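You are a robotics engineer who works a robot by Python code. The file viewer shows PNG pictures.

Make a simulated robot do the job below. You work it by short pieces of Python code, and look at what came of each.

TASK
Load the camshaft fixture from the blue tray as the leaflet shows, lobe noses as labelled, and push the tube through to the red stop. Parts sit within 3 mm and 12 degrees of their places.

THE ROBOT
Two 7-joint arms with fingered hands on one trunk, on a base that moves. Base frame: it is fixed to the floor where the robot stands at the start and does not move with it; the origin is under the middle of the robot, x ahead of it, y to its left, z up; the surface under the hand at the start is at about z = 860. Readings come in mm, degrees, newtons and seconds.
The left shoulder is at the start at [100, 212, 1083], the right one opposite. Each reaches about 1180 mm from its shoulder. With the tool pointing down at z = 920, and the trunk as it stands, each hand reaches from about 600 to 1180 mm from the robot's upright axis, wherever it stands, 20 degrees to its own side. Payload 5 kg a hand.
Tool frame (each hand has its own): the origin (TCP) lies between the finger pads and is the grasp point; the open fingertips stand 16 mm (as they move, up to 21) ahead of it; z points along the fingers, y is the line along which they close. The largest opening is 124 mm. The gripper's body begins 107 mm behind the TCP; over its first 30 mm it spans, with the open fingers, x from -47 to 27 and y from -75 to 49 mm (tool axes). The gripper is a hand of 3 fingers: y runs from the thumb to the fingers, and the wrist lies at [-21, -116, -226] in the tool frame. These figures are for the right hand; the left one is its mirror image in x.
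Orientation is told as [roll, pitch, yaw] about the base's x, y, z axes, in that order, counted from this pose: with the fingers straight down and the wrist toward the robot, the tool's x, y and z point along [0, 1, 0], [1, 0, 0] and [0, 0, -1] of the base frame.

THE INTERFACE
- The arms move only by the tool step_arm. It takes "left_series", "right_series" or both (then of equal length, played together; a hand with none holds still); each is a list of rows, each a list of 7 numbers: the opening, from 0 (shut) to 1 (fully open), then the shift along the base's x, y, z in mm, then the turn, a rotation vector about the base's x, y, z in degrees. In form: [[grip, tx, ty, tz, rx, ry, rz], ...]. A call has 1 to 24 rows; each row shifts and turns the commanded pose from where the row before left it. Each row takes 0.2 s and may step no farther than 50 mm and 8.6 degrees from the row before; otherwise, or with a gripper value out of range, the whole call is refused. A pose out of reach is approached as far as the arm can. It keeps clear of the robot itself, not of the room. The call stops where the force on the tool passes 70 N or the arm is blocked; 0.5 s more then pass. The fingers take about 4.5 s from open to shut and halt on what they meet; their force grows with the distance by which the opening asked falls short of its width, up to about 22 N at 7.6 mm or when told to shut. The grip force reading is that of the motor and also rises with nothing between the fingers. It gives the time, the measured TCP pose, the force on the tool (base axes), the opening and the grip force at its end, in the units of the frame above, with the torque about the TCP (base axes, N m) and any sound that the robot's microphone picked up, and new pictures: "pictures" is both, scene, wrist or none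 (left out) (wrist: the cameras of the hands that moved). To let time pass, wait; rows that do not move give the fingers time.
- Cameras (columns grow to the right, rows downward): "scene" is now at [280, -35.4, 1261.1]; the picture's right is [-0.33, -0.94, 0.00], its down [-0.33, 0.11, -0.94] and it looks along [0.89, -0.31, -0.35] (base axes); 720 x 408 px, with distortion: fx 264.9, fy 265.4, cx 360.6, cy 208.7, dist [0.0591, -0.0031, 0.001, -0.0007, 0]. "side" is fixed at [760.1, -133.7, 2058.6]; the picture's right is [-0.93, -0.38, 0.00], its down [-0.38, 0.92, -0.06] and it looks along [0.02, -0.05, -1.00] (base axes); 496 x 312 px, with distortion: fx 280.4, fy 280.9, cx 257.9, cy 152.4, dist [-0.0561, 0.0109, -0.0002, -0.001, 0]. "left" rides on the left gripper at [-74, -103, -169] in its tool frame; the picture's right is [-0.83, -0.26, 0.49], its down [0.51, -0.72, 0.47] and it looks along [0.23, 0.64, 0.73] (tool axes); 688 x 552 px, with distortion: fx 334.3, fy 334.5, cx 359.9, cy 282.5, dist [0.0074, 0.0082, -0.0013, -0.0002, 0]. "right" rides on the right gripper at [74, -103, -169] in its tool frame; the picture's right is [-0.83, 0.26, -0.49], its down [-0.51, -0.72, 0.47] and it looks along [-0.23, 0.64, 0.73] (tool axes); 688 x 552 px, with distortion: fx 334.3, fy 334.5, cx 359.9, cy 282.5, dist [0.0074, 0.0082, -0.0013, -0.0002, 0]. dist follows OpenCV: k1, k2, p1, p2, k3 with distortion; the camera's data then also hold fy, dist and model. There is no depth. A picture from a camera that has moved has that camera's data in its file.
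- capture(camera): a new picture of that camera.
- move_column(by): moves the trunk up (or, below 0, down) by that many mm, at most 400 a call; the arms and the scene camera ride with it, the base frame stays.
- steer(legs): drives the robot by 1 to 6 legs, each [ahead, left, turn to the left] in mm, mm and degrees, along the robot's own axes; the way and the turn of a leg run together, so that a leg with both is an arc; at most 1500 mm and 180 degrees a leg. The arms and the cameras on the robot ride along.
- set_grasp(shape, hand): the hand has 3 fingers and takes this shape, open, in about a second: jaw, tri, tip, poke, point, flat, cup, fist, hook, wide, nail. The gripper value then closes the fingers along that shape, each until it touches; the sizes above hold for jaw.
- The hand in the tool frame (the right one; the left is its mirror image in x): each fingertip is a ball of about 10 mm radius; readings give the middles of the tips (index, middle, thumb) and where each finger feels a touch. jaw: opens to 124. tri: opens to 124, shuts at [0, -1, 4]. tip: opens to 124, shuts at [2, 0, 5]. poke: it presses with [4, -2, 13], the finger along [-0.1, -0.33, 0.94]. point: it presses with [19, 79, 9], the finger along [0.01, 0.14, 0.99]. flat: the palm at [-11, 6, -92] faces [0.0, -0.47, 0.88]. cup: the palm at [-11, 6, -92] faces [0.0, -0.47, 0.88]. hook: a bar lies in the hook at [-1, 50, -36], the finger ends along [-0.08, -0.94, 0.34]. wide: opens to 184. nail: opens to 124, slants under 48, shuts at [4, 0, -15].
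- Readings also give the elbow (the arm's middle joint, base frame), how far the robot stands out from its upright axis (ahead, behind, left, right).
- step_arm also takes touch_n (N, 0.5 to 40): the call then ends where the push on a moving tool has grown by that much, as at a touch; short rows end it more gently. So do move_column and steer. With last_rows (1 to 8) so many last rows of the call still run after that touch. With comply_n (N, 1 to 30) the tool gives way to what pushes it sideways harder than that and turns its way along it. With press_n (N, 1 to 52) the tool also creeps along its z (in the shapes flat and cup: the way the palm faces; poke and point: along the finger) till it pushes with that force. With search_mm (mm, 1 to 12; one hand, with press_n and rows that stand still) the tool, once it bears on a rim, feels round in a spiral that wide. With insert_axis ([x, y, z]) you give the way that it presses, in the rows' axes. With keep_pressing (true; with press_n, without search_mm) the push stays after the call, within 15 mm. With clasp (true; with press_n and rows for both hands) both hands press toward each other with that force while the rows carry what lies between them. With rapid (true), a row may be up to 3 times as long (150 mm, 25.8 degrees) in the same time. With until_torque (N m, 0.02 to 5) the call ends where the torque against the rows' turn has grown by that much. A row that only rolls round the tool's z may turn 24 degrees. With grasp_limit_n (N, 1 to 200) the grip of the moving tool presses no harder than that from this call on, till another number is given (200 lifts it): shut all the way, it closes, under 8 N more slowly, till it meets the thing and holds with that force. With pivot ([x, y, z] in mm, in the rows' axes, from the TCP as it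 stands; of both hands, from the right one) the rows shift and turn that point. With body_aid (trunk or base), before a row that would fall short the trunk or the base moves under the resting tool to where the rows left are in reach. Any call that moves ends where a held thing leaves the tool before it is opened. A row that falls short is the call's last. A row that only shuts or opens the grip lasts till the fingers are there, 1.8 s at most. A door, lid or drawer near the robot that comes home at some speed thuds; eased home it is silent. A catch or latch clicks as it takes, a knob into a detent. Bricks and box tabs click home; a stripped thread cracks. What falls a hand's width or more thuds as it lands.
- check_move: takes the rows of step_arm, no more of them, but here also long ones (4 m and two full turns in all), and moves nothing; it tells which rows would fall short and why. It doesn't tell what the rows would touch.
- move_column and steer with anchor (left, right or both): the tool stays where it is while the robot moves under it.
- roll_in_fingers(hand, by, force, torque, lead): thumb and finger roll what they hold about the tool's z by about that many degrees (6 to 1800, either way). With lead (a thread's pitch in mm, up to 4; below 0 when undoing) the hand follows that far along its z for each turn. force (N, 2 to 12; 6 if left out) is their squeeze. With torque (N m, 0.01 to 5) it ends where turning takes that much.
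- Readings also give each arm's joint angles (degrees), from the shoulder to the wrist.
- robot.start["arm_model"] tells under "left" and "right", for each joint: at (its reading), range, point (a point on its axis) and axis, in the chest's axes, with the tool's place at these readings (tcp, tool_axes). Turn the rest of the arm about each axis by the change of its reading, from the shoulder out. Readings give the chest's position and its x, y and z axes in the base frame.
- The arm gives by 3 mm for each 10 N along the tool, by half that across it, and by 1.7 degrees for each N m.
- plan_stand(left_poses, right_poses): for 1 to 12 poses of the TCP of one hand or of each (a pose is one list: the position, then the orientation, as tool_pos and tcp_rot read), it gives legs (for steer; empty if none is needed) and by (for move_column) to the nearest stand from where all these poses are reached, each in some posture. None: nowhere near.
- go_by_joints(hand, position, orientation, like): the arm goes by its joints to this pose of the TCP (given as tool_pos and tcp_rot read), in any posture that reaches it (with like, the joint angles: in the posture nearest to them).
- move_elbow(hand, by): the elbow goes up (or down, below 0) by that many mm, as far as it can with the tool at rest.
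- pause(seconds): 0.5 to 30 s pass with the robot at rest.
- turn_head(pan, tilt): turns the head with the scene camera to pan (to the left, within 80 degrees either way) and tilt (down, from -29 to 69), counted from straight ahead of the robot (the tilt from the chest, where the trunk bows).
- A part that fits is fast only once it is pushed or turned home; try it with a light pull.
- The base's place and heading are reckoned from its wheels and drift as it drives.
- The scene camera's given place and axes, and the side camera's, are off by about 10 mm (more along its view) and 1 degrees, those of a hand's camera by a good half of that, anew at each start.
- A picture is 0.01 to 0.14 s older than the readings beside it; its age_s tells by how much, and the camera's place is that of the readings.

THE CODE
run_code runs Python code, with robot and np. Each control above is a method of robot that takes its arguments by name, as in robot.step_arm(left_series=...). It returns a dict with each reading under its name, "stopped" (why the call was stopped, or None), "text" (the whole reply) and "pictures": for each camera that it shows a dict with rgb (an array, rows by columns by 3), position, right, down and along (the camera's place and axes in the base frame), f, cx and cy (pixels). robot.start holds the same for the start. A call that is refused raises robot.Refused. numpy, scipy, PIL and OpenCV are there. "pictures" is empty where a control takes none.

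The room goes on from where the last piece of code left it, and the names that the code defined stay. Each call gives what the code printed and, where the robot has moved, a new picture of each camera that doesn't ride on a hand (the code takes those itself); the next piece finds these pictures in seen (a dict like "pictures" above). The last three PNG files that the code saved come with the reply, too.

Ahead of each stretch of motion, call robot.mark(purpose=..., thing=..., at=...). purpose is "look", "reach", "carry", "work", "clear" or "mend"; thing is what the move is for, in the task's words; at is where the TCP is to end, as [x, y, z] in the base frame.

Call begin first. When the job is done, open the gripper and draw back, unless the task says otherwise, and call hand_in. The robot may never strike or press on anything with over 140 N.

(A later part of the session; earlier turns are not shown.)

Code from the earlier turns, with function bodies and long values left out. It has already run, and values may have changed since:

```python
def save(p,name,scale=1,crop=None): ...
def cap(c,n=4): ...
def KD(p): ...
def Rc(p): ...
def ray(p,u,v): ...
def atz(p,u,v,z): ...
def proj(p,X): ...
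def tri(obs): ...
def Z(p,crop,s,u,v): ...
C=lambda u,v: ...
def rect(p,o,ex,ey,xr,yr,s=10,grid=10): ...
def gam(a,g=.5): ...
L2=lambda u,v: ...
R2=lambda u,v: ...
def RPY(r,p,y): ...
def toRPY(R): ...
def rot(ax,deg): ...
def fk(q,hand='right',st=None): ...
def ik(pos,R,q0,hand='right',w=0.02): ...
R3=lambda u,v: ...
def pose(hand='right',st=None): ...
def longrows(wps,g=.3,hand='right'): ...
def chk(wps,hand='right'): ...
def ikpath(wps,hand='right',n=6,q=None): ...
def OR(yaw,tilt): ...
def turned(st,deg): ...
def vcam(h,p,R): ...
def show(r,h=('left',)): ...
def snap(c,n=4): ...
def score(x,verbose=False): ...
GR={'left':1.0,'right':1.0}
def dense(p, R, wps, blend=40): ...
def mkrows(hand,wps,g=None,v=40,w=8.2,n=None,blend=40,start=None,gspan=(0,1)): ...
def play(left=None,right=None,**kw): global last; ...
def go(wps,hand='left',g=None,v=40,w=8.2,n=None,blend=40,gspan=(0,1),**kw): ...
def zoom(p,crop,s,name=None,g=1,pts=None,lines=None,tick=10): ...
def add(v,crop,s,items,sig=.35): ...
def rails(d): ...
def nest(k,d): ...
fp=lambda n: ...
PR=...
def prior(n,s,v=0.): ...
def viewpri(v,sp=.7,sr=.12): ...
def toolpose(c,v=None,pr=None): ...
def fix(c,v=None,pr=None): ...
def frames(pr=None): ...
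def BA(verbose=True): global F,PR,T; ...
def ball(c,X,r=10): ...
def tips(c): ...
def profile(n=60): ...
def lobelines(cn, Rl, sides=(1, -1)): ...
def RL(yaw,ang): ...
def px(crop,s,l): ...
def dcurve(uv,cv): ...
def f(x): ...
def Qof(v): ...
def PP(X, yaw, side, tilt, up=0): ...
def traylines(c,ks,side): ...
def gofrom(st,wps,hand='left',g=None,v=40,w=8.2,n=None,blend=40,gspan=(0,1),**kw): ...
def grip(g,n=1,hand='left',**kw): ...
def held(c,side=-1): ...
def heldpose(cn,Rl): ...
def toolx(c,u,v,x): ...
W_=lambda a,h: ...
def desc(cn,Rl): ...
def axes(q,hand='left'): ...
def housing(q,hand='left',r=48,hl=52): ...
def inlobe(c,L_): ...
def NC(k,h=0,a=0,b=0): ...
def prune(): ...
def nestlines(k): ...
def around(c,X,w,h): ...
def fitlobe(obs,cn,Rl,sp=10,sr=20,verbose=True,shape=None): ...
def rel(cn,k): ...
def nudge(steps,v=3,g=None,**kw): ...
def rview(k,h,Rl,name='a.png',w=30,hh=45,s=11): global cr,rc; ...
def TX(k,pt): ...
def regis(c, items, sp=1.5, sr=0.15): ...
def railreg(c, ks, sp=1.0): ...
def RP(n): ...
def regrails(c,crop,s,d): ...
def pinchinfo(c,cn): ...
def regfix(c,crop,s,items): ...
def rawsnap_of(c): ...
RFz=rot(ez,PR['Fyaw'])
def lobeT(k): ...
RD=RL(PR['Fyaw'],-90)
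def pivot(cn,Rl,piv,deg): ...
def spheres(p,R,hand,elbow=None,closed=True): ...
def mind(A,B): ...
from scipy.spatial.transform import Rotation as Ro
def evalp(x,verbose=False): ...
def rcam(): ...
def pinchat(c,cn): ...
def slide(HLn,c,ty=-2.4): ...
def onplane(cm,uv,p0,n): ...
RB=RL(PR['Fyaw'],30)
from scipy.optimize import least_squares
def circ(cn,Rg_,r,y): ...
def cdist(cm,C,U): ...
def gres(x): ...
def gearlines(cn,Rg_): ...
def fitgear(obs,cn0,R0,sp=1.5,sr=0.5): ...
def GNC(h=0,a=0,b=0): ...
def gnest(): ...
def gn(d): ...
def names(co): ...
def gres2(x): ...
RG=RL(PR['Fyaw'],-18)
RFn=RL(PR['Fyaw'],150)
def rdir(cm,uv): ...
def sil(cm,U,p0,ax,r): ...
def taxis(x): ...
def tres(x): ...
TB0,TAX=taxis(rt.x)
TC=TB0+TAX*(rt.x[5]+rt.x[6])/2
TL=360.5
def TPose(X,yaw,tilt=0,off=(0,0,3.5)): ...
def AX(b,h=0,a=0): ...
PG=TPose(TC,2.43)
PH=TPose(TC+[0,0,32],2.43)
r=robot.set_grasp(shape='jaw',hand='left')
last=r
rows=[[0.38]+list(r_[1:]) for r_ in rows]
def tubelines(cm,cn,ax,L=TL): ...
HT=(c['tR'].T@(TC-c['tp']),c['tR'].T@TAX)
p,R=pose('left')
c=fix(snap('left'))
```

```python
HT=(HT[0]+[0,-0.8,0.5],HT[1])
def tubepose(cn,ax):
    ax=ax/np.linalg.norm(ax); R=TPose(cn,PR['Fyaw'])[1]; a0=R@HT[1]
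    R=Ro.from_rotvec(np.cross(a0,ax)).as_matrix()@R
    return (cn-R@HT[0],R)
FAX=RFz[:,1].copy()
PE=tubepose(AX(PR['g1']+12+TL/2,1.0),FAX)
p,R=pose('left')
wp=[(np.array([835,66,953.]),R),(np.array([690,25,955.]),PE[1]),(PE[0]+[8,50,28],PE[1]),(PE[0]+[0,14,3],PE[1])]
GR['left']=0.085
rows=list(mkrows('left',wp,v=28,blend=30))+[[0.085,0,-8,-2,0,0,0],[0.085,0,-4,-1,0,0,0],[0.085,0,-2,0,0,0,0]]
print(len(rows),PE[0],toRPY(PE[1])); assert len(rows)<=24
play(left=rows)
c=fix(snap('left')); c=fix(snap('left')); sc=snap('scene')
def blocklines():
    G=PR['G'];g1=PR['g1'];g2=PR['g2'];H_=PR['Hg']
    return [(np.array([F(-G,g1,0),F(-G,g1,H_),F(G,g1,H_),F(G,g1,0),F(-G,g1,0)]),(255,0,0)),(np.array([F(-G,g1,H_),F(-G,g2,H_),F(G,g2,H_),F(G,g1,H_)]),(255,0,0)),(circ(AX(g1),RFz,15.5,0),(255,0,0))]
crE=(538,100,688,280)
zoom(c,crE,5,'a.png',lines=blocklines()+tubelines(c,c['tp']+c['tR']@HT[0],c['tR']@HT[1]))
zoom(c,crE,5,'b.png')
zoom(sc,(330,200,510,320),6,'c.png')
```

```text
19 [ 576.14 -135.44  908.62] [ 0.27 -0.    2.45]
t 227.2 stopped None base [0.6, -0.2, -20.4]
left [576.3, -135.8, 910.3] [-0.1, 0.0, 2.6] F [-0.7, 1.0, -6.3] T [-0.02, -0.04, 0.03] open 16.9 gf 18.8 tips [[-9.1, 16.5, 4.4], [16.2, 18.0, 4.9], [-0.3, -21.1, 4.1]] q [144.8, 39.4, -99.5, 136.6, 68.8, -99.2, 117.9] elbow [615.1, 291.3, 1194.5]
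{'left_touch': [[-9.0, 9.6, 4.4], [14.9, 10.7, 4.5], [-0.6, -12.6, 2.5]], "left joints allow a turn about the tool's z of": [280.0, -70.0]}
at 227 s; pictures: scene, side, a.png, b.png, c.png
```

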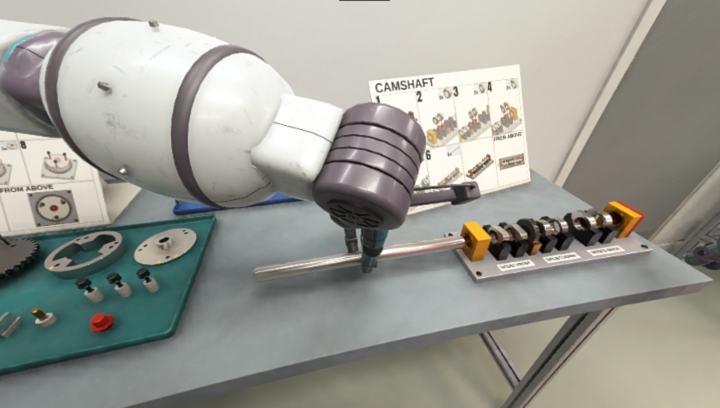

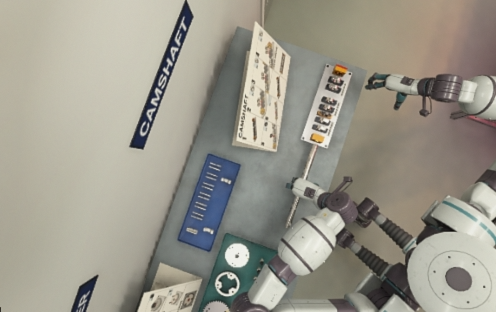

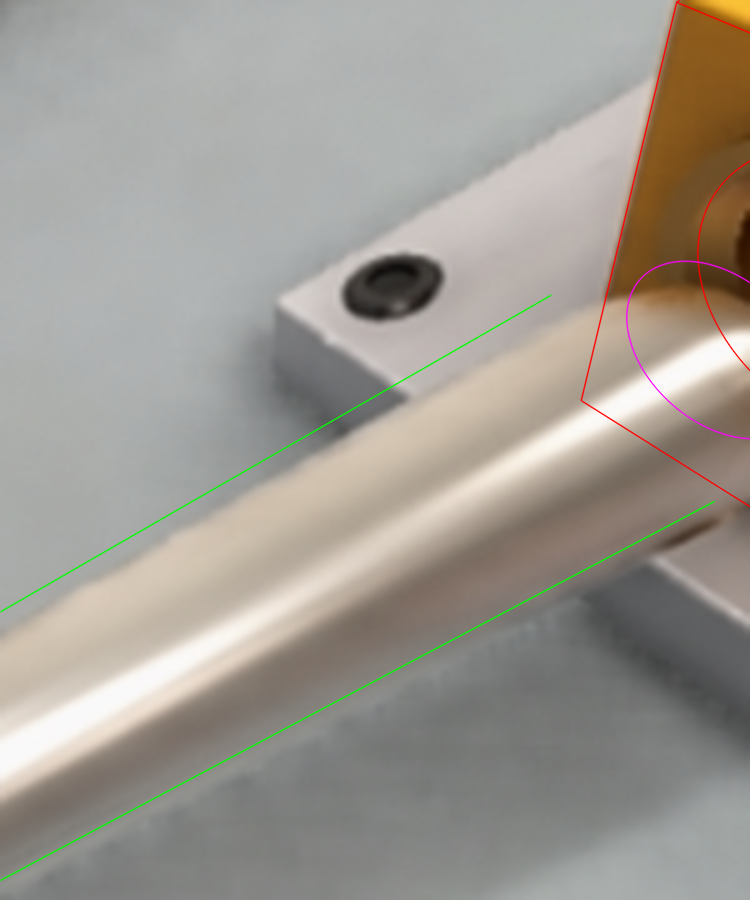

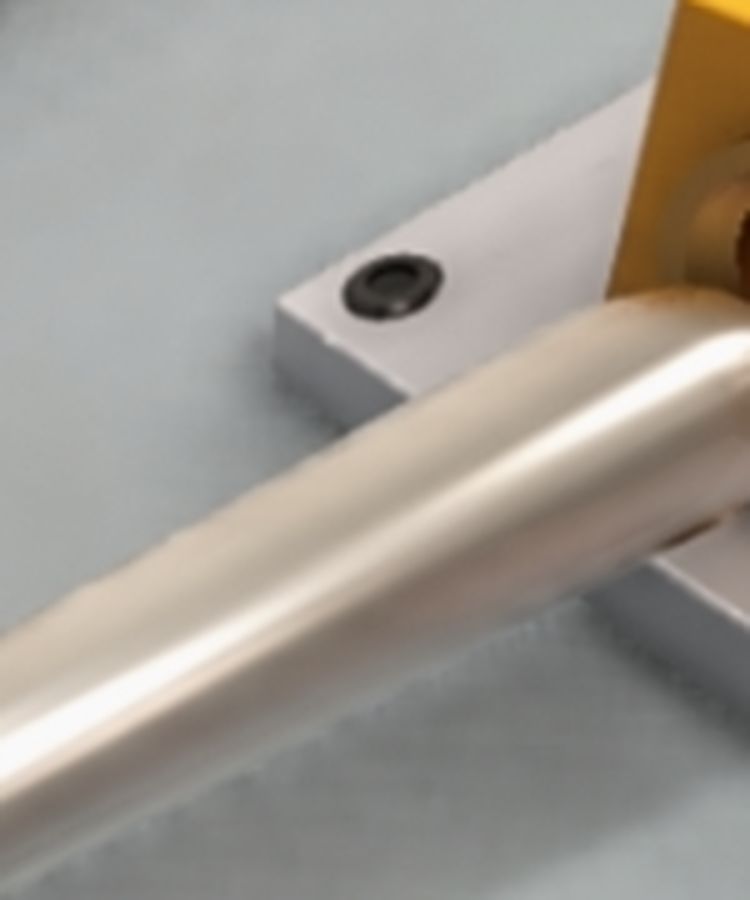

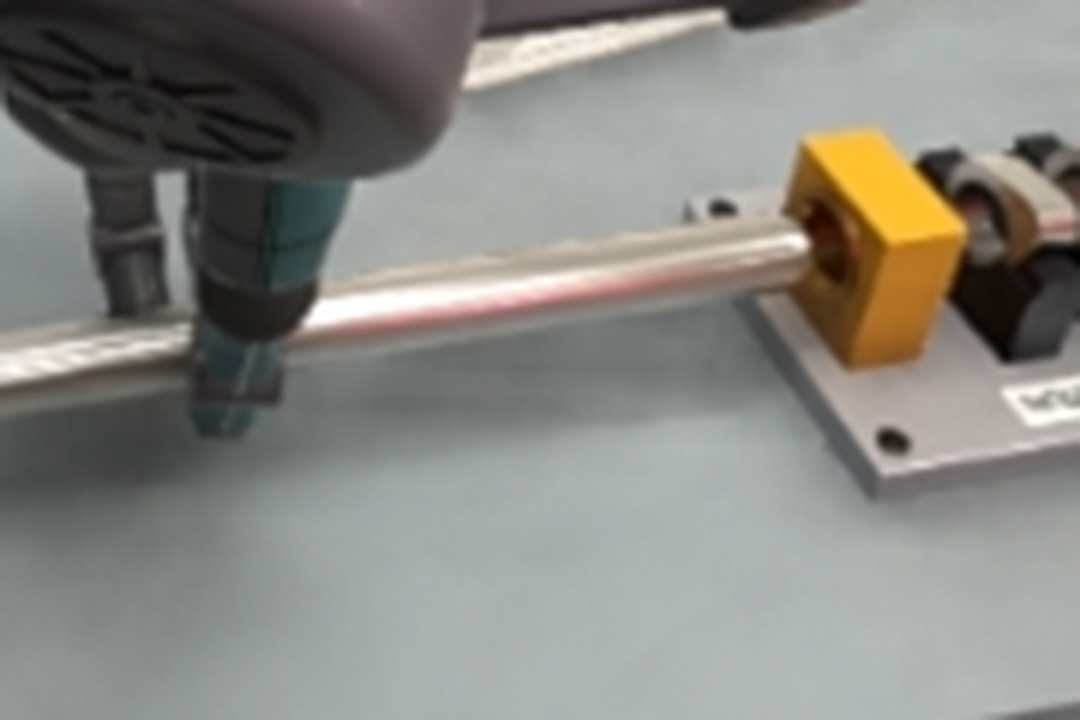

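```python
from scipy.ndimage import map_coordinates, gaussian_filter
def edges(cm,P3d,half=5,along=3):
    im=gaussian_filter(cm['rgb'].astype(float),(0.6,0.6,0)); U=proj(cm,P3d); H_,W_=im.shape[:2]; out=[]
    for i in range(1,len(U)-1):
        t=U[i+1]-U[i-1]; t/=np.linalg.norm(t); n=np.array([-t[1],t[0]])
        if not(8<U[i,0]<W_-8 and 8<U[i,1]<H_-8): continue
        ss=np.arange(-half,half+.01,0.25); pr=np.zeros((len(ss),3))
        for a in range(-along,along+1):
            q=U[i]+a*t+ss[:,None]*n
            for k in range(3): pr[:,k]+=map_coordinates(im[...,k],[q[:,1],q[:,0]],order=3,prefilter=False)
        g=np.linalg.norm(np.gradient(pr,axis=0),axis=1)/(2*along+1); j=g[2:-2].argmax()+2
        out.append((*(U[i]+ss[j]*n),ss[j],g[j]))
    return np.array(out)
tc=c['tp']+c['tR']@HT[0]+np.array([-1.2,0,-0.7]); ta=c['tR']@HT[1]
TLn=tubelines(c,tc,ta)
E1=edges(c,TLn[0][0],3); E2=edges(c,TLn[1][0],3)
print(np.round(E1[:,[0,2,3]],1).tolist()); print(np.round(E2[:,[0,2,3]],1).tolist())
zoom(c,(130,130,688,500),2,'a.png',lines=TLn)
sd=snap('side')
zoom(sd,(270,110,350,240),8,'b.png')
zoom(sc,(240,190,660,300),3,'c.png')
```

```text
[[630.9, -2.5, 2.7], [611.3, -1.2, 13.9], [593.1, -1.5, 6.7], [575.3, -1.5, 5.3], [558.2, -2.0, 5.3], [541.7, -2.5, 3.6], [525.4, -2.5, 3.1], [509.4, -2.2, 4.2], [493.6, -1.8, 5.0], [478.4, -1.5, 4.9], [463.7, -1.5, 3.1], [449.6, -2.0, 2.9], [435.8, -2.5, 3.0], [422.1, -2.5, 2.9], [408.3, -1.8, 2.4], [393.9, 0.8, 2.0], [381.5, 0.0, 7.7], [369.4, -1.0, 0.6], [356.0, 1.2, 2.0], [344.2, 0.8, 2.6], [334.0, -2.5, 5.2], [322.1, -1.8, 1.3], [309.2, 1.5, 0.5], [298.3, 1.0, 0.2], [286.7, 2.5, 0.4], [276.7, 1.2, 0.5], [265.7, 2.2, 0.4], [255.3, 2.5, 0.3], [247.7, -2.5, 0.9], [235.8, 1.5, 4.4], [226.1, 1.5, 3.6], [217.7, -1.0, 4.9], [207.7, 0.2, 6.5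], [198.6, 0.0, 6.8], [189.6, -0.2, 5.6], [180.3, 0.5, 7.7], [171.2, 1.0, 6.5], [162.8, 0.5, 5.4]]
[[661.0, 1.2, 2.7], [641.7, -0.5, 1.8], [621.3, 1.8, 1.5], [604.0, -1.2, 1.4], [585.8, -1.2, 2.7], [566.5, 2.5, 1.8], [549.4, 2.5, 2.3], [534.2, -0.5, 3.3], [517.9, -0.2, 4.3], [502.0, 0.0, 3.5], [486.7, -0.2, 3.8], [471.7, -0.2, 3.6], [457.0, 0.0, 3.6], [442.6, 0.2, 3.4], [428.6, 0.2, 3.4], [415.0, 0.2, 4.3], [401.4, 0.8, 5.6], [388.3, 0.8, 6.7], [374.8, 2.5, 2.9], [362.4, 2.2, 0.8], [351.8, -1.2, 4.3], [338.1, 2.5, 0.5], [327.9, -0.8, 1.6], [315.3, 1.5, 0.3], [304.0, 1.5, 0.3], [292.5, 2.5, 0.4], [284.0, -2.5, 0.4], [272.0, 0.5, 1.5], [261.1, 1.5, 4.0], [250.7, 1.8, 4.2], [240.7, 1.8, 3.9], [230.6, 2.0, 3.9], [221.3, 1.2, 3.0], [211.5, 1.8, 3.1], [201.7, 2.5, 1.6], [192.7, 2.0, 1.9], [183.5, 2.2, 3.0], [174.5, 2.2, 3.0]]
at 227 s; pictures: a.png, b.png, c.png
```

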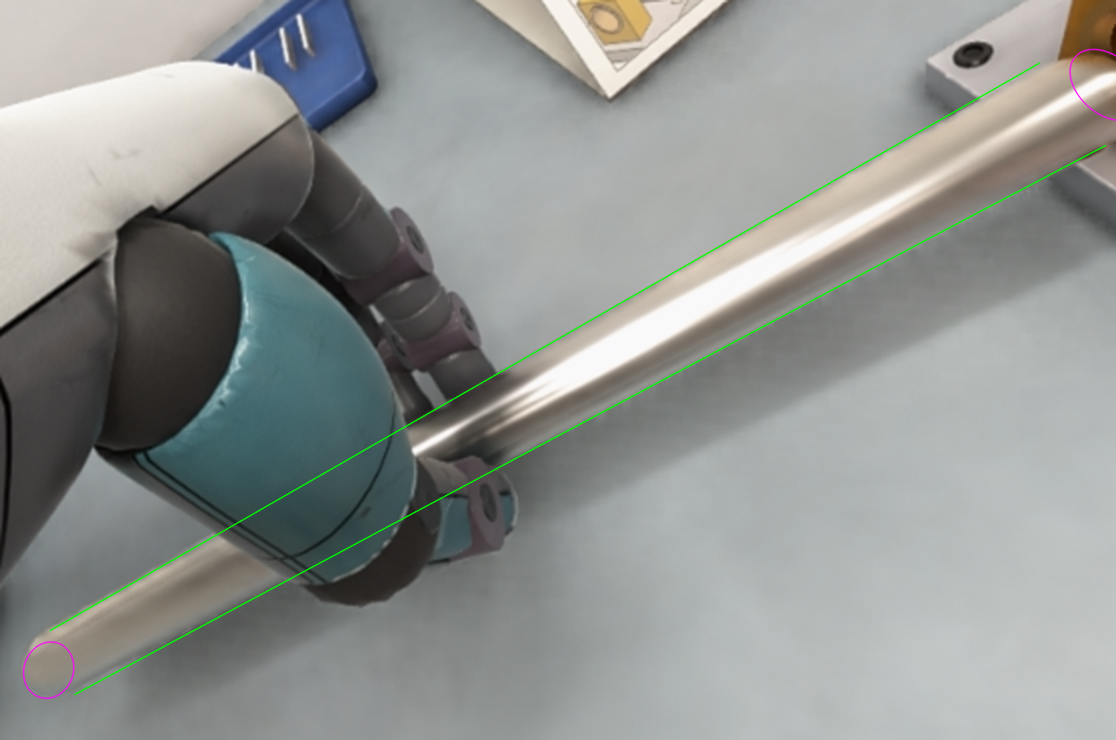

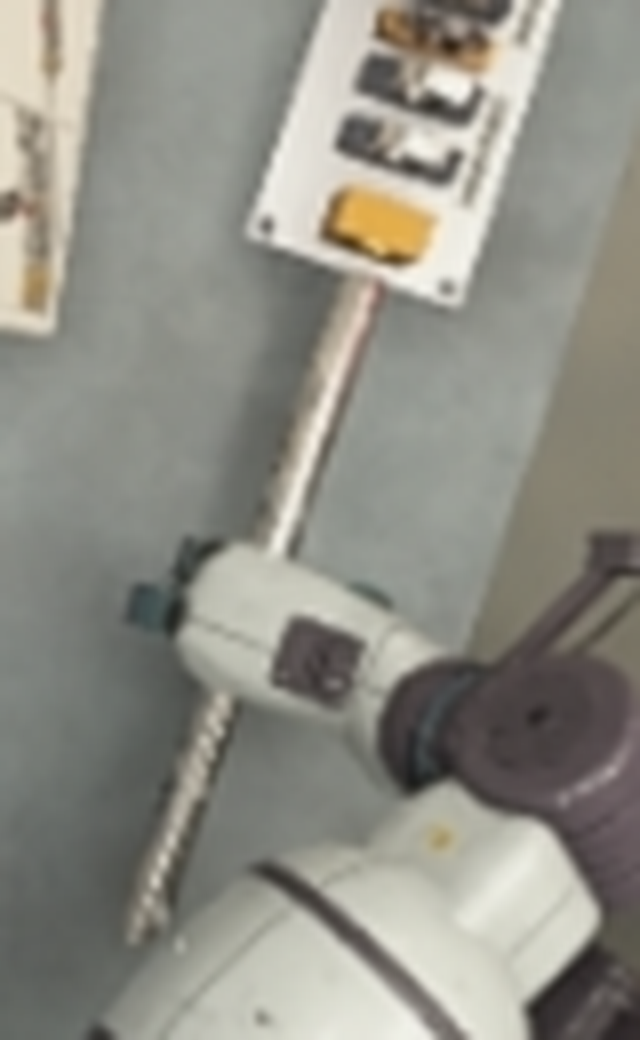

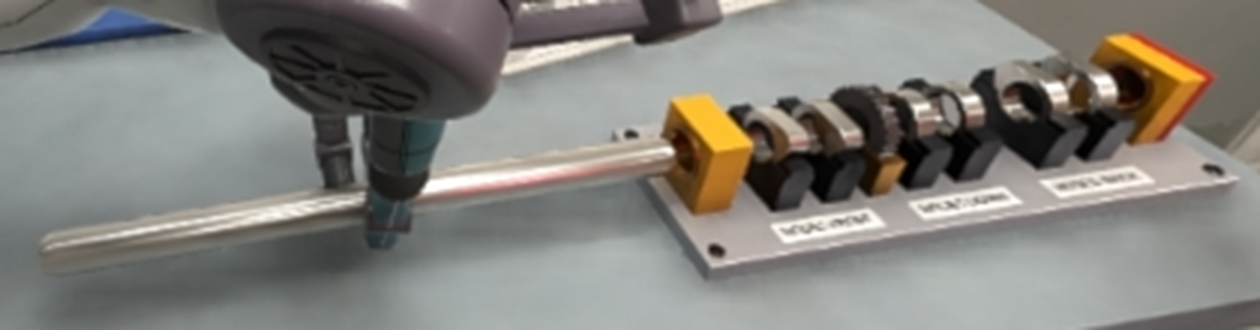

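```python
def regcam(cm,X,U,sp=10,sr=1):
    X=np.array(X); U=np.array(U,float)
    def mk(x):
        Qq=Ro.from_rotvec(np.radians(x[3:])).as_matrix(); o=dict(cm); o['position']=np.array(cm['position'],float)+x[:3]
        for k in ('right','down','along'): o[k]=Qq@np.array(cm[k],float)
        return o
    r=least_squares(lambda x:np.r_[(proj(mk(x),X)-U).ravel()/0.3,x[:3]/sp,x[3:]/sr],np.zeros(6))
    print('reg',r.x,np.std(r.fun[:-6])*0.3); return mk(r.x)
def darkspot(cm,uv,w=2):
    im=cm['rgb'].astype(float).mean(2); u,v=np.round(uv).astype(int)
    P_=im[v-3:v+4,u-3:u+4]; return P_
ha,hl,hr=PR['ha'],PR['hl'],PR['hr']; G_=PR['G']; g1,g2,Hg,be=PR['g1'],PR['g2'],PR['Hg'],PR['be']
cS=(330,200,510,320)
Xs=[F(ha,hl,0),F(-ha,hl,0),F(-G_,g1,0),F(-G_,g2,0),F(-G_,g1,Hg),F(-G_,g2,Hg),F(G_,g1,Hg),F(G_,g2,Hg)]
Us=list(px(cS,6,[(720,209),(892,441),(848,367),(919,359),(888,244),(966,234),(804,135),(876,127)]))
cS2=(240,190,660,300)
Xs+=[F(-ha,hr,0),F(-G_,be,Hg),F(G_,be,Hg)]; Us+=list(px(cS2,3,[(1214,170),(1188,80),(1108,35)]))
SCc=regcam(sc,Xs,Us)
zoom(SCc,(240,215,500,295),5,'a.png',lines=blocklines()+tubelines(SCc,tc,ta))
zoom(sd,(290,55,360,160),9,'b.png')
print(RFz.T@(tc-AX(0)),RFz.T@(tc-ta*TL/2-AX(0)))
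```

```text
reg [ 0.81  1.11 17.58  0.32  1.05  0.66] 0.379965829884547
[ -1.66 248.85   1.33] [-1.24 68.6   2.54]
at 227 s; pictures: a.png, b.png
```

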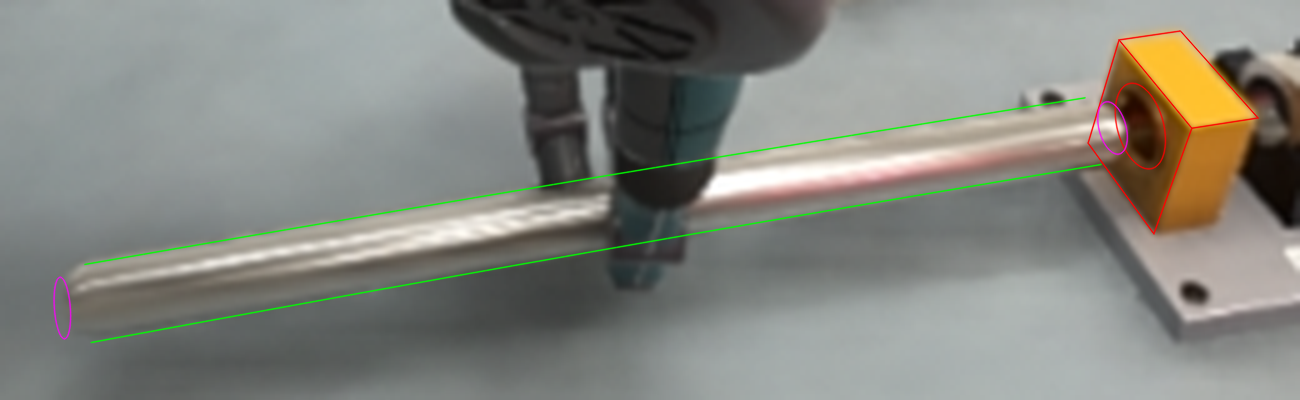

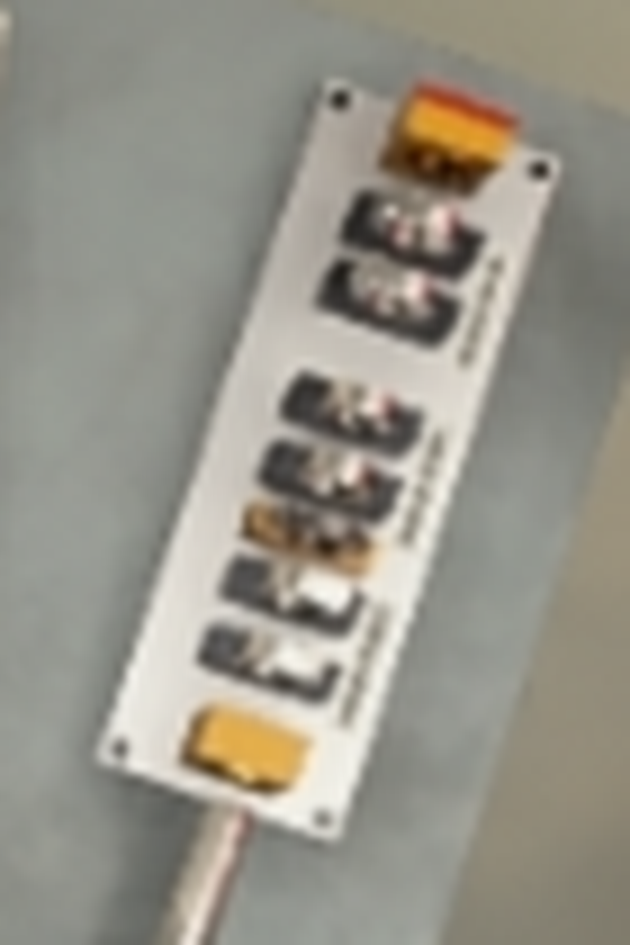

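```python
cD=(290,55,360,160)
SDc=regcam(sd,[F(ha,hl,0),F(-ha,hl,0),F(ha,hr,0),F(-ha,hr,0)],px(cD,9,[(119,749),(324,819),(340,99),(538,170)]))
def midline(cm,cn,ax,ss,half=6):
    im=cm['rgb'].astype(float); out=[]
    for s in ss:
        U=proj(cm,np.array([cn+ax*(s-5),cn+ax*s,cn+ax*(s+5)])); t=U[2]-U[0]; t/=np.linalg.norm(t); n=np.array([-t[1],t[0]])
        q=np.arange(-half,half+.01,0.25); pr=np.zeros((len(q),3))
        for a in np.arange(-3,3.1,0.5):
            w=U[1]+a*t+q[:,None]*n
            for k in range(3): pr[:,k]+=map_coordinates(im[...,k],[w[:,1],w[:,0]],order=1)/13
        ch=(pr[:,0]-pr[:,2])/pr.mean(1); ch-=(ch[:3].mean()+ch[-3:].mean())/2; ch=np.clip(ch,0,None)
        out.append((s,(ch@q)/ch.sum(),n))
    return out
print([(s,round(o,2)) for s,o,n in midline(SDc,tc,ta,[-150,-120,-90,-60,70,100,130,150])],midline(SDc,tc,ta,[0])[0][2])
zoom(SDc,(275,125,335,235),9,'b.png',lines=blocklines()+tubelines(SDc,tc,ta))
```

```text
reg [ 0.3  -2.53 -5.15  0.16 -0.07 -0.35] 0.08877827574539748
[(-150, np.float64(-0.17)), (-120, np.float64(0.11)), (-90, np.float64(0.64)), (-60, np.float64(0.59)), (70, np.float64(-0.39)), (100, np.float64(-0.22)), (130, np.float64(-0.24)), (150, np.float64(0.1))] [-0.95 -0.32]
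at 227 s; pictures: b.png
```

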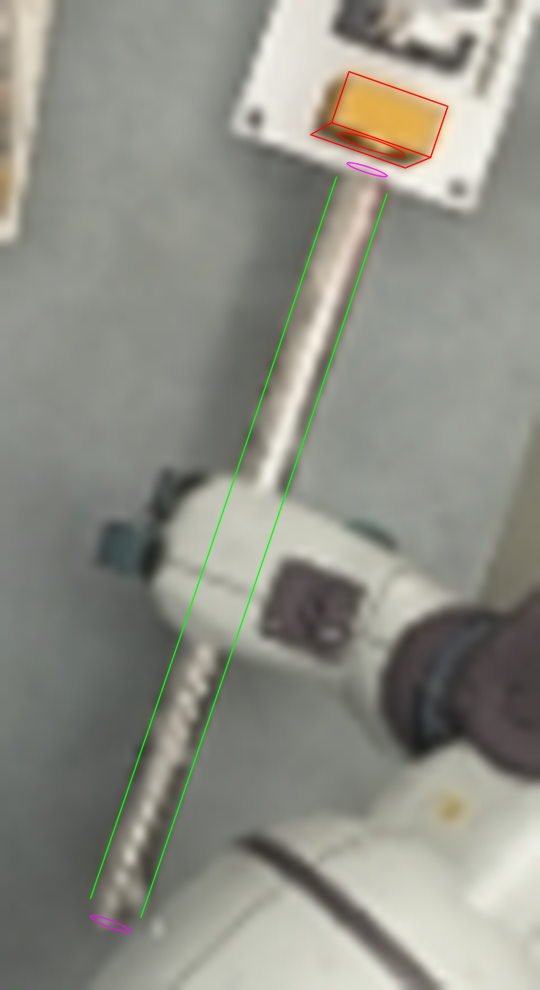

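```python
def frow(a,b,h,g,rv=(0,0,0)): return [g,*(RFz@np.array([a,b,h],float)),*(RFz@np.array(rv,float))]
robot.mark(purpose="work",thing="tube through the guide block and lobes",at=[float(v) for v in AX(82,3)])
g=0.085
rows=[frow(0.8,-3,-0.6,g,(0.14,0,0)),frow(0.8,-4,-0.6,g,(0.13,0,0))]+[frow(0,-4.5,0,g)]*10
play(left=rows,touch_n=6)
c=fix(snap('left')); rc=rcam()
HT=(HT[0]+c['tR'].T@np.array([-1.2,0,-0.7]),HT[1])
tc=c['tp']+c['tR']@HT[0]; ta=c['tR']@HT[1]; print(RFz.T@(tc-AX(0)),RFz.T@(tc-ta*TL/2-AX(0)))
bc=(RFz.T@(tc-AX(0)))[1]
zoom(rc,(0,20,150,170),6,'a.png',lines=blocklines()+tubelines(rc,AX(bc),FAX)+lobelines(NC(1),RFn))
zoom(c,(388,60,688,340),3,'b.png',lines=blocklines()+tubelines(c,AX(bc),FAX))
```

```text
t 230.0 stopped None base [0.6, -0.2, -20.4]
left [577.5, -187.7, 909.1] [0.5, 0.0, 2.5] F [0.7, 0.1, -7.9] T [0.01, -0.01, 0.02] open 16.9 gf 17.8 tips [[-8.1, 17.7, 5.8], [15.7, 18.2, 5.1], [-0.3, -21.1, 4.1]] q [144.0, 32.2, -99.1, 130.8, 69.4, -99.6, 119.0] elbow [626.3, 234.0, 1199.1]
{'left_touch': [[-7.8, 10.2, 4.1], [15.0, 10.9, 3.6], [0.7, -13.5, 3.4]], "left joints allow a turn about the tool's z of": [280.0, -60.0]}
[ -1.48 196.72  -0.34] [-1.28 16.47 -0.9 ]
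at 230 s; pictures: scene, side, a.png, b.png
```

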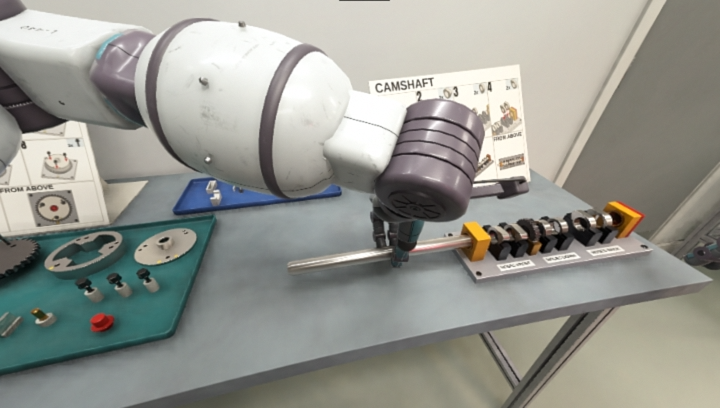

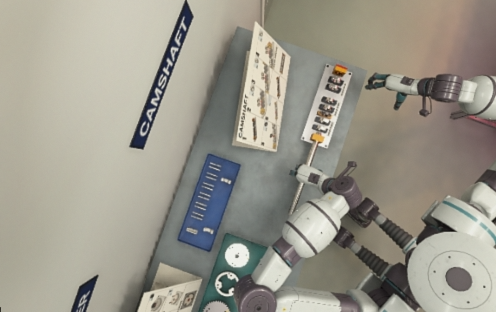

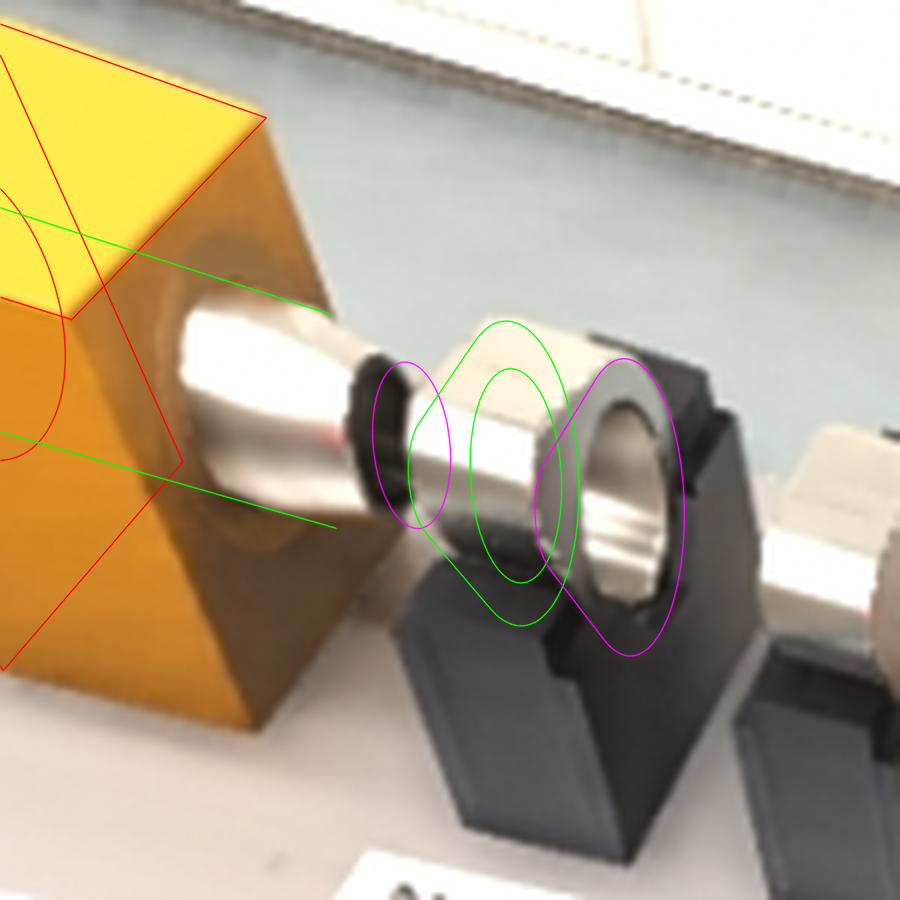

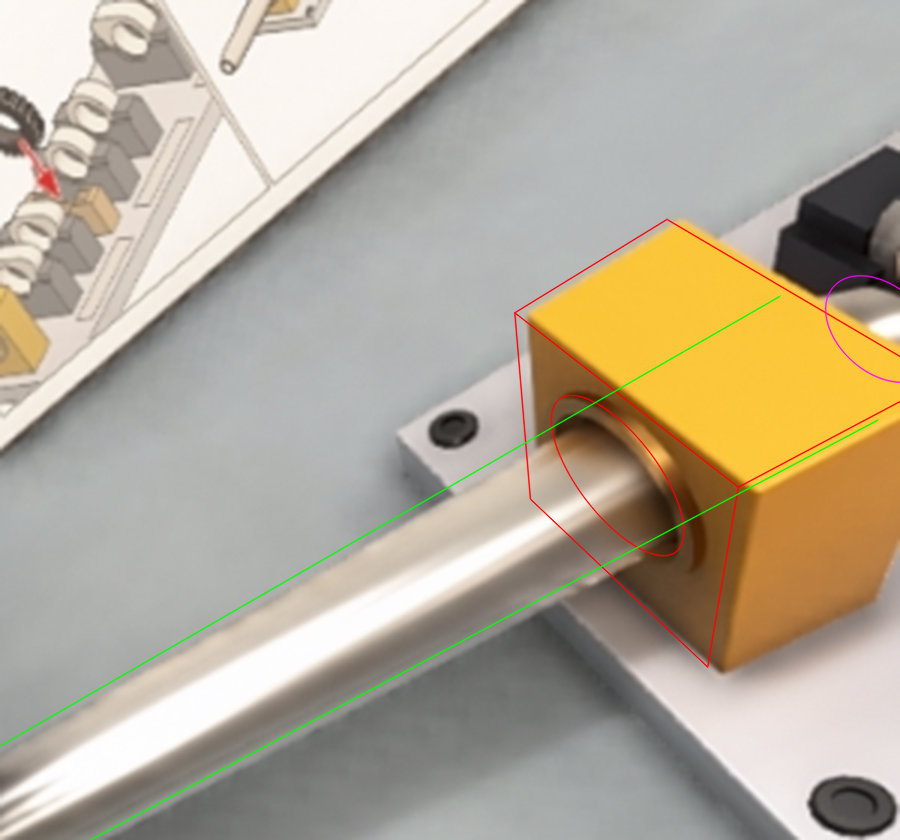

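```python
play(left=[frow(0,-112/24,0,g)]*24,touch_n=8)
c=fix(snap('left')); rc=rcam()
tc=c['tp']+c['tR']@HT[0]; ta=c['tR']@HT[1]; print(RFz.T@(tc-AX(0)),RFz.T@(tc-ta*TL/2-AX(0)))
bc=(RFz.T@(tc-AX(0)))[1]
def alll(): return sum([[l for l in lobelines(NC(k),R_)] for k,R_ in ((1,RFn),(2,RFn),(3,RD),(4,RD),(5,RB),(6,RB))],[])+gearlines(GNC(0),RG)
zoom(rc,(0,20,300,210),4,'a.png',lines=alll())
zoom(c,(288,60,688,460),2,'b.png')
```

```text
t 235.3 stopped None base [0.5, -0.2, -20.4]
left [583.2, -300.4, 907.8] [0.6, 0.0, 2.5] F [1.1, -0.7, -7.0] T [0.0, 0.01, 0.02] open 16.8 gf 18.1 tips [[-8.1, 17.7, 5.8], [15.7, 18.2, 5.1], [-0.3, -21.1, 4.1]] q [142.0, 18.9, -98.4, 117.1, 69.7, -99.4, 118.9] elbow [631.6, 119.6, 1201.2]
{'left_touch': [[-8.4, 10.3, 4.3], [15.2, 10.1, 3.7], [0.3, -13.9, 2.8]], "left joints allow a turn about the tool's z of": [270.0, -90.0]}
[-1.28 83.95 -1.1 ] [ -1.24 -96.3   -2.  ]
at 235 s; pictures: scene, side, a.png, b.png
```

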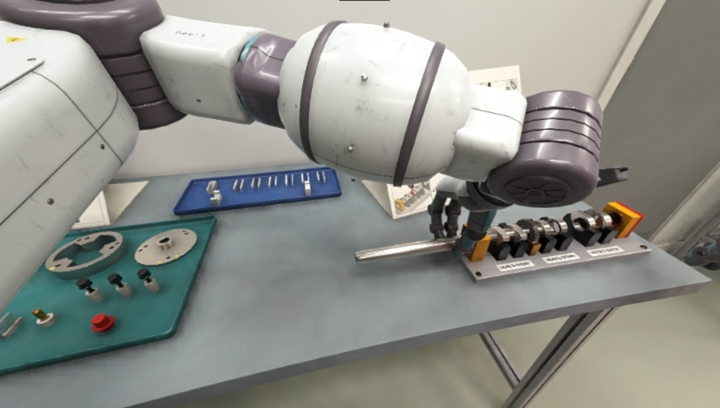

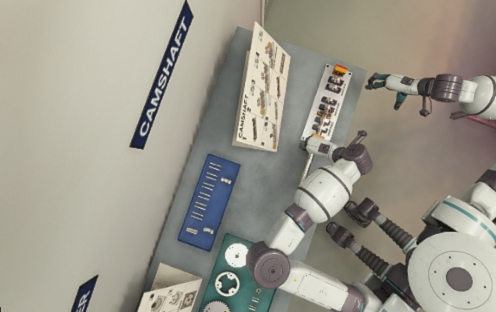

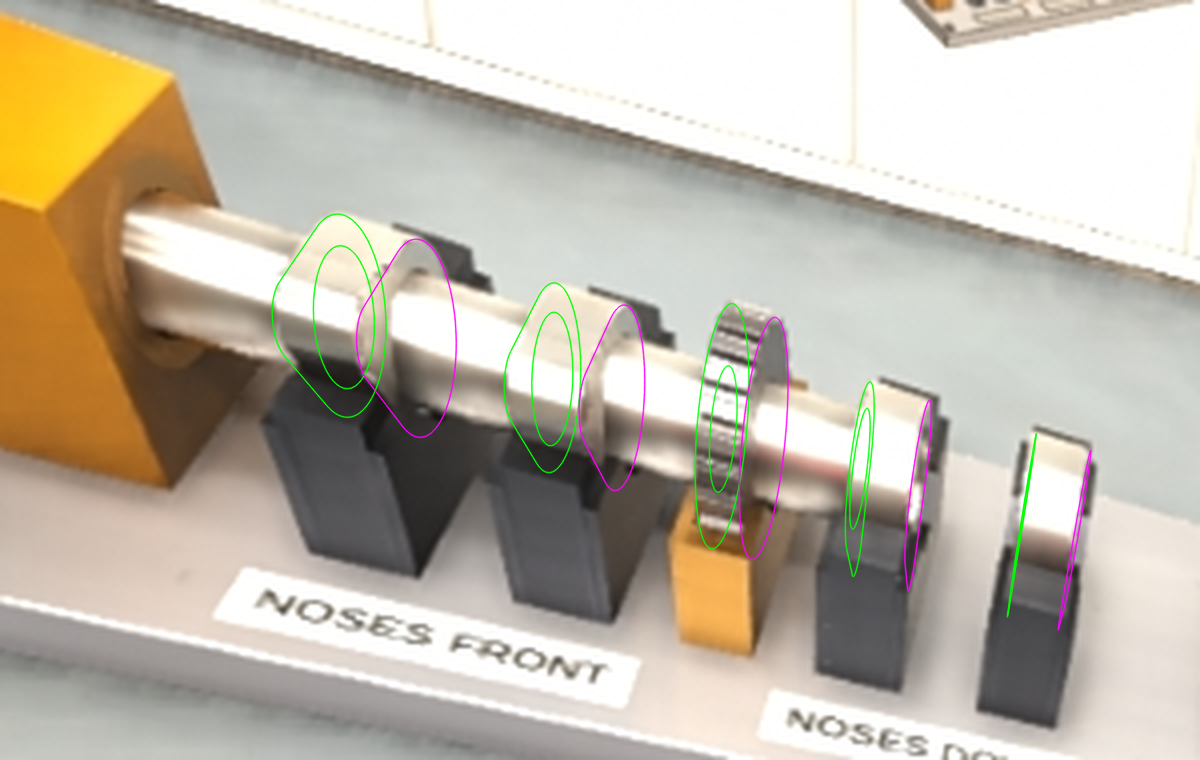

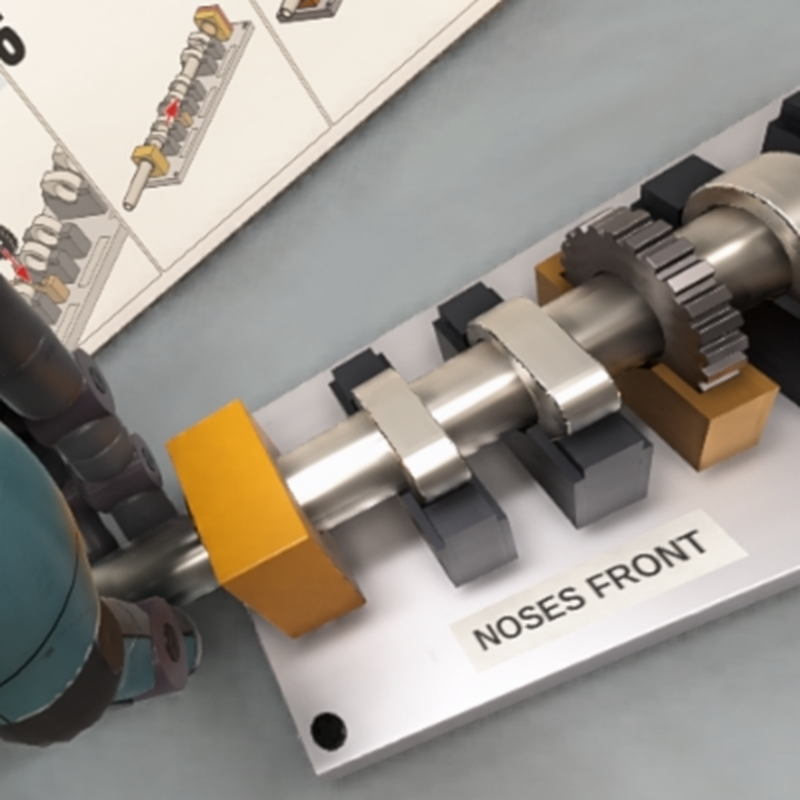

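```python
play(left=[frow(0,-2.5,0,g)]*2,touch_n=6)
robot.mark(purpose="reach",thing="rear end of the tube",at=[float(v) for v in AX(290,4,-9)])
grip(0.29,1)
sc=snap('scene'); SCc['rgb']=sc['rgb']; rc=rcam()
zoom(SCc,(340,215,500,285),7,'a.png',lines=blocklines()+tubelines(SCc,AX(80.5),FAX))
zoom(rc,(0,20,300,210),4,'b.png',lines=alll())
print(last['left_touch'] if 'left_touch' in last else None)
```

```text
t 236.1 stopped None base [0.6, -0.1, -20.4]
left [583.6, -306.4, 906.4] [0.6, 0.0, 2.5] F [-0.3, 0.6, -5.2] T [-0.01, -0.01, 0.02] open 16.8 gf 18.0 tips [[-8.1, 17.7, 5.8], [15.7, 18.2, 5.1], [-0.3, -21.1, 4.1]] q [141.7, 18.2, -98.3, 116.4, 69.6, -99.4, 118.9] elbow [628.5, 112.9, 1200.0]
{'left_touch': [[-8.5, 10.1, 4.0], [15.1, 10.5, 3.5], [-0.3, -12.8, 2.9]], "left joints allow a turn about the tool's z of": [270.0, -90.0]}
t 237.5 stopped None base [0.5, -0.1, -20.4]
left [583.6, -306.4, 906.3] [0.5, 0.0, 2.5] F [-0.4, -0.5, -0.3] T [-0.03, 0.01, 0.0] open 34.3 gf 0.1 tips [[-8.7, 27.1, 4.5], [15.0, 28.6, 5.6], [-0.3, -29.4, 4.1]] q [141.6, 18.2, -98.3, 116.4, 69.5, -99.4, 118.9] elbow [628.5, 112.9, 1200.0]
{'left_mean force': [-0.01, 0.17, -1.45], 'right_mean force': [-0.07, 0.18, -0.04], "left joints allow a turn about the tool's z of": [270.0, -90.0]}
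None
at 238 s; pictures: scene, side, a.png, b.png
```

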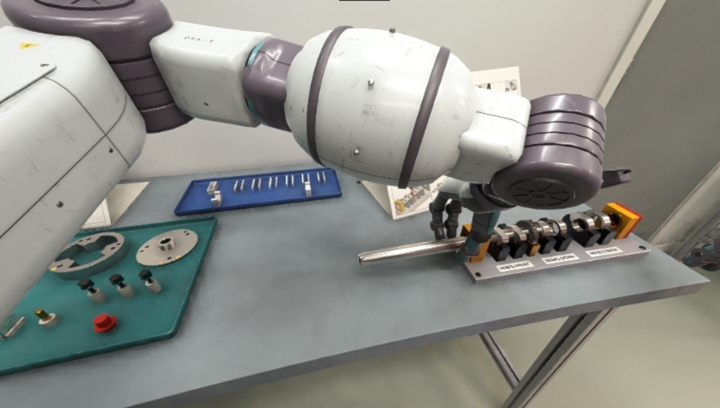

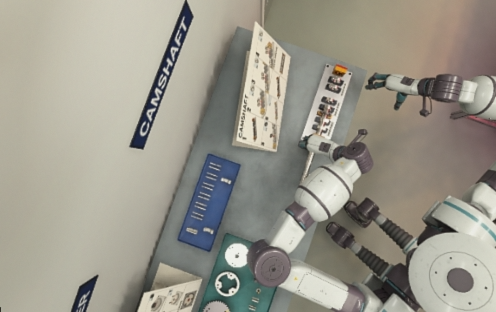

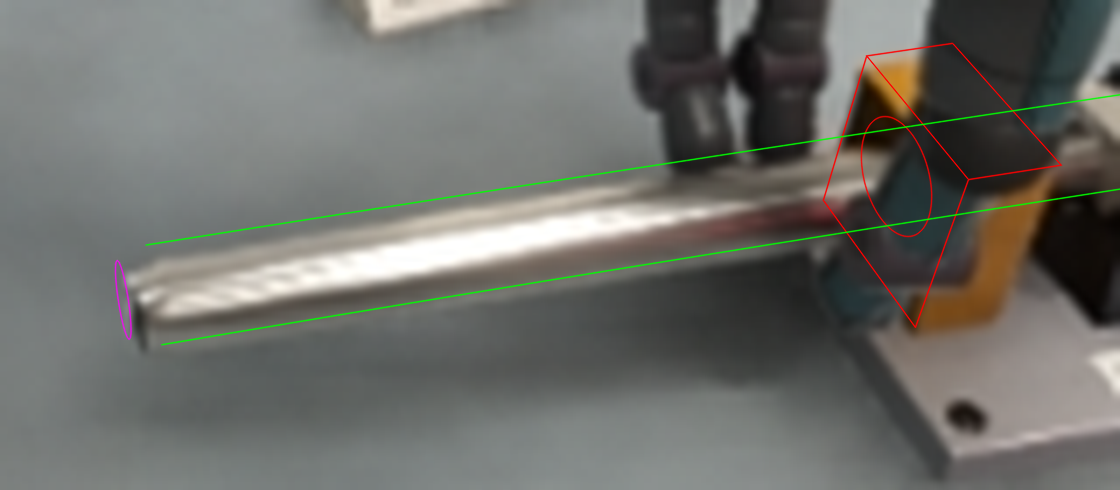

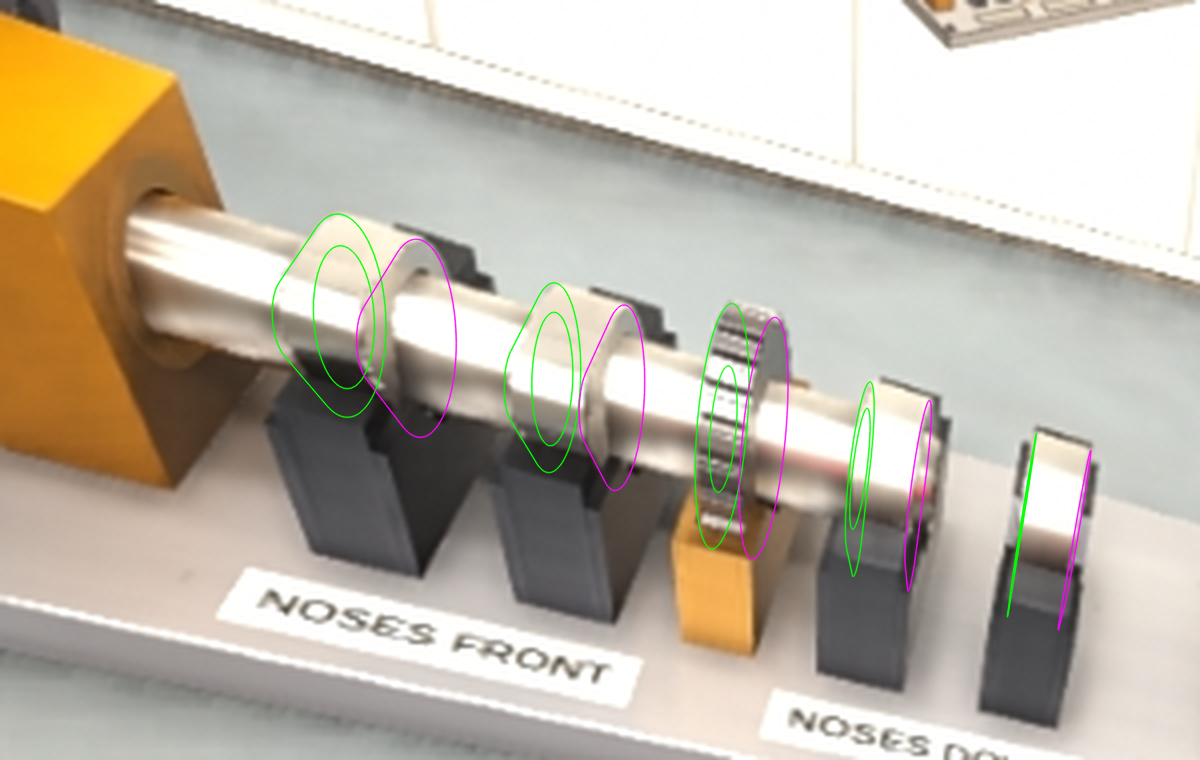

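```python
g=0.29
prof=[8,18,28,32,32,32,28,18,10]
rows=[frow(0,s,0,g) for s in prof]+[frow(-4,2,0,0.02),frow(-4,0,0,0.02),frow(-2.5,0,0,0.02),frow(0,0,0,0.02)]
GR['left']=0.02
play(left=rows)
c=fix(snap('left')); c=fix(snap('left'))
it=c['tp']+c['tR']@np.array(last['left_fingertips'][0]); print('index',RFz.T@(it-AX(0)))
zoom(c,(288,220,528,420),4,'b.png',lines=tubelines(c,AX(80),FAX))
```

```text
t 240.6 stopped None base [0.6, -0.1, -20.4]
left [562.3, -97.5, 908.0] [0.5, 0.0, 2.5] F [0.9, -0.4, 0.6] T [-0.01, -0.01, -0.01] open 6.0 gf 0.0 tips [[-7.7, 9.9, 5.2], [15.1, 10.3, 5.0], [-0.5, -14.0, 2.1]] q [145.3, 43.8, -100.1, 141.0, 68.4, -99.6, 117.6] elbow [601.3, 327.3, 1192.9]
{"left joints allow a turn about the tool's z of": [280.0, -60.0]}
index [ -0.36 282.1   -2.96]
at 241 s; pictures: scene, side, b.png
```

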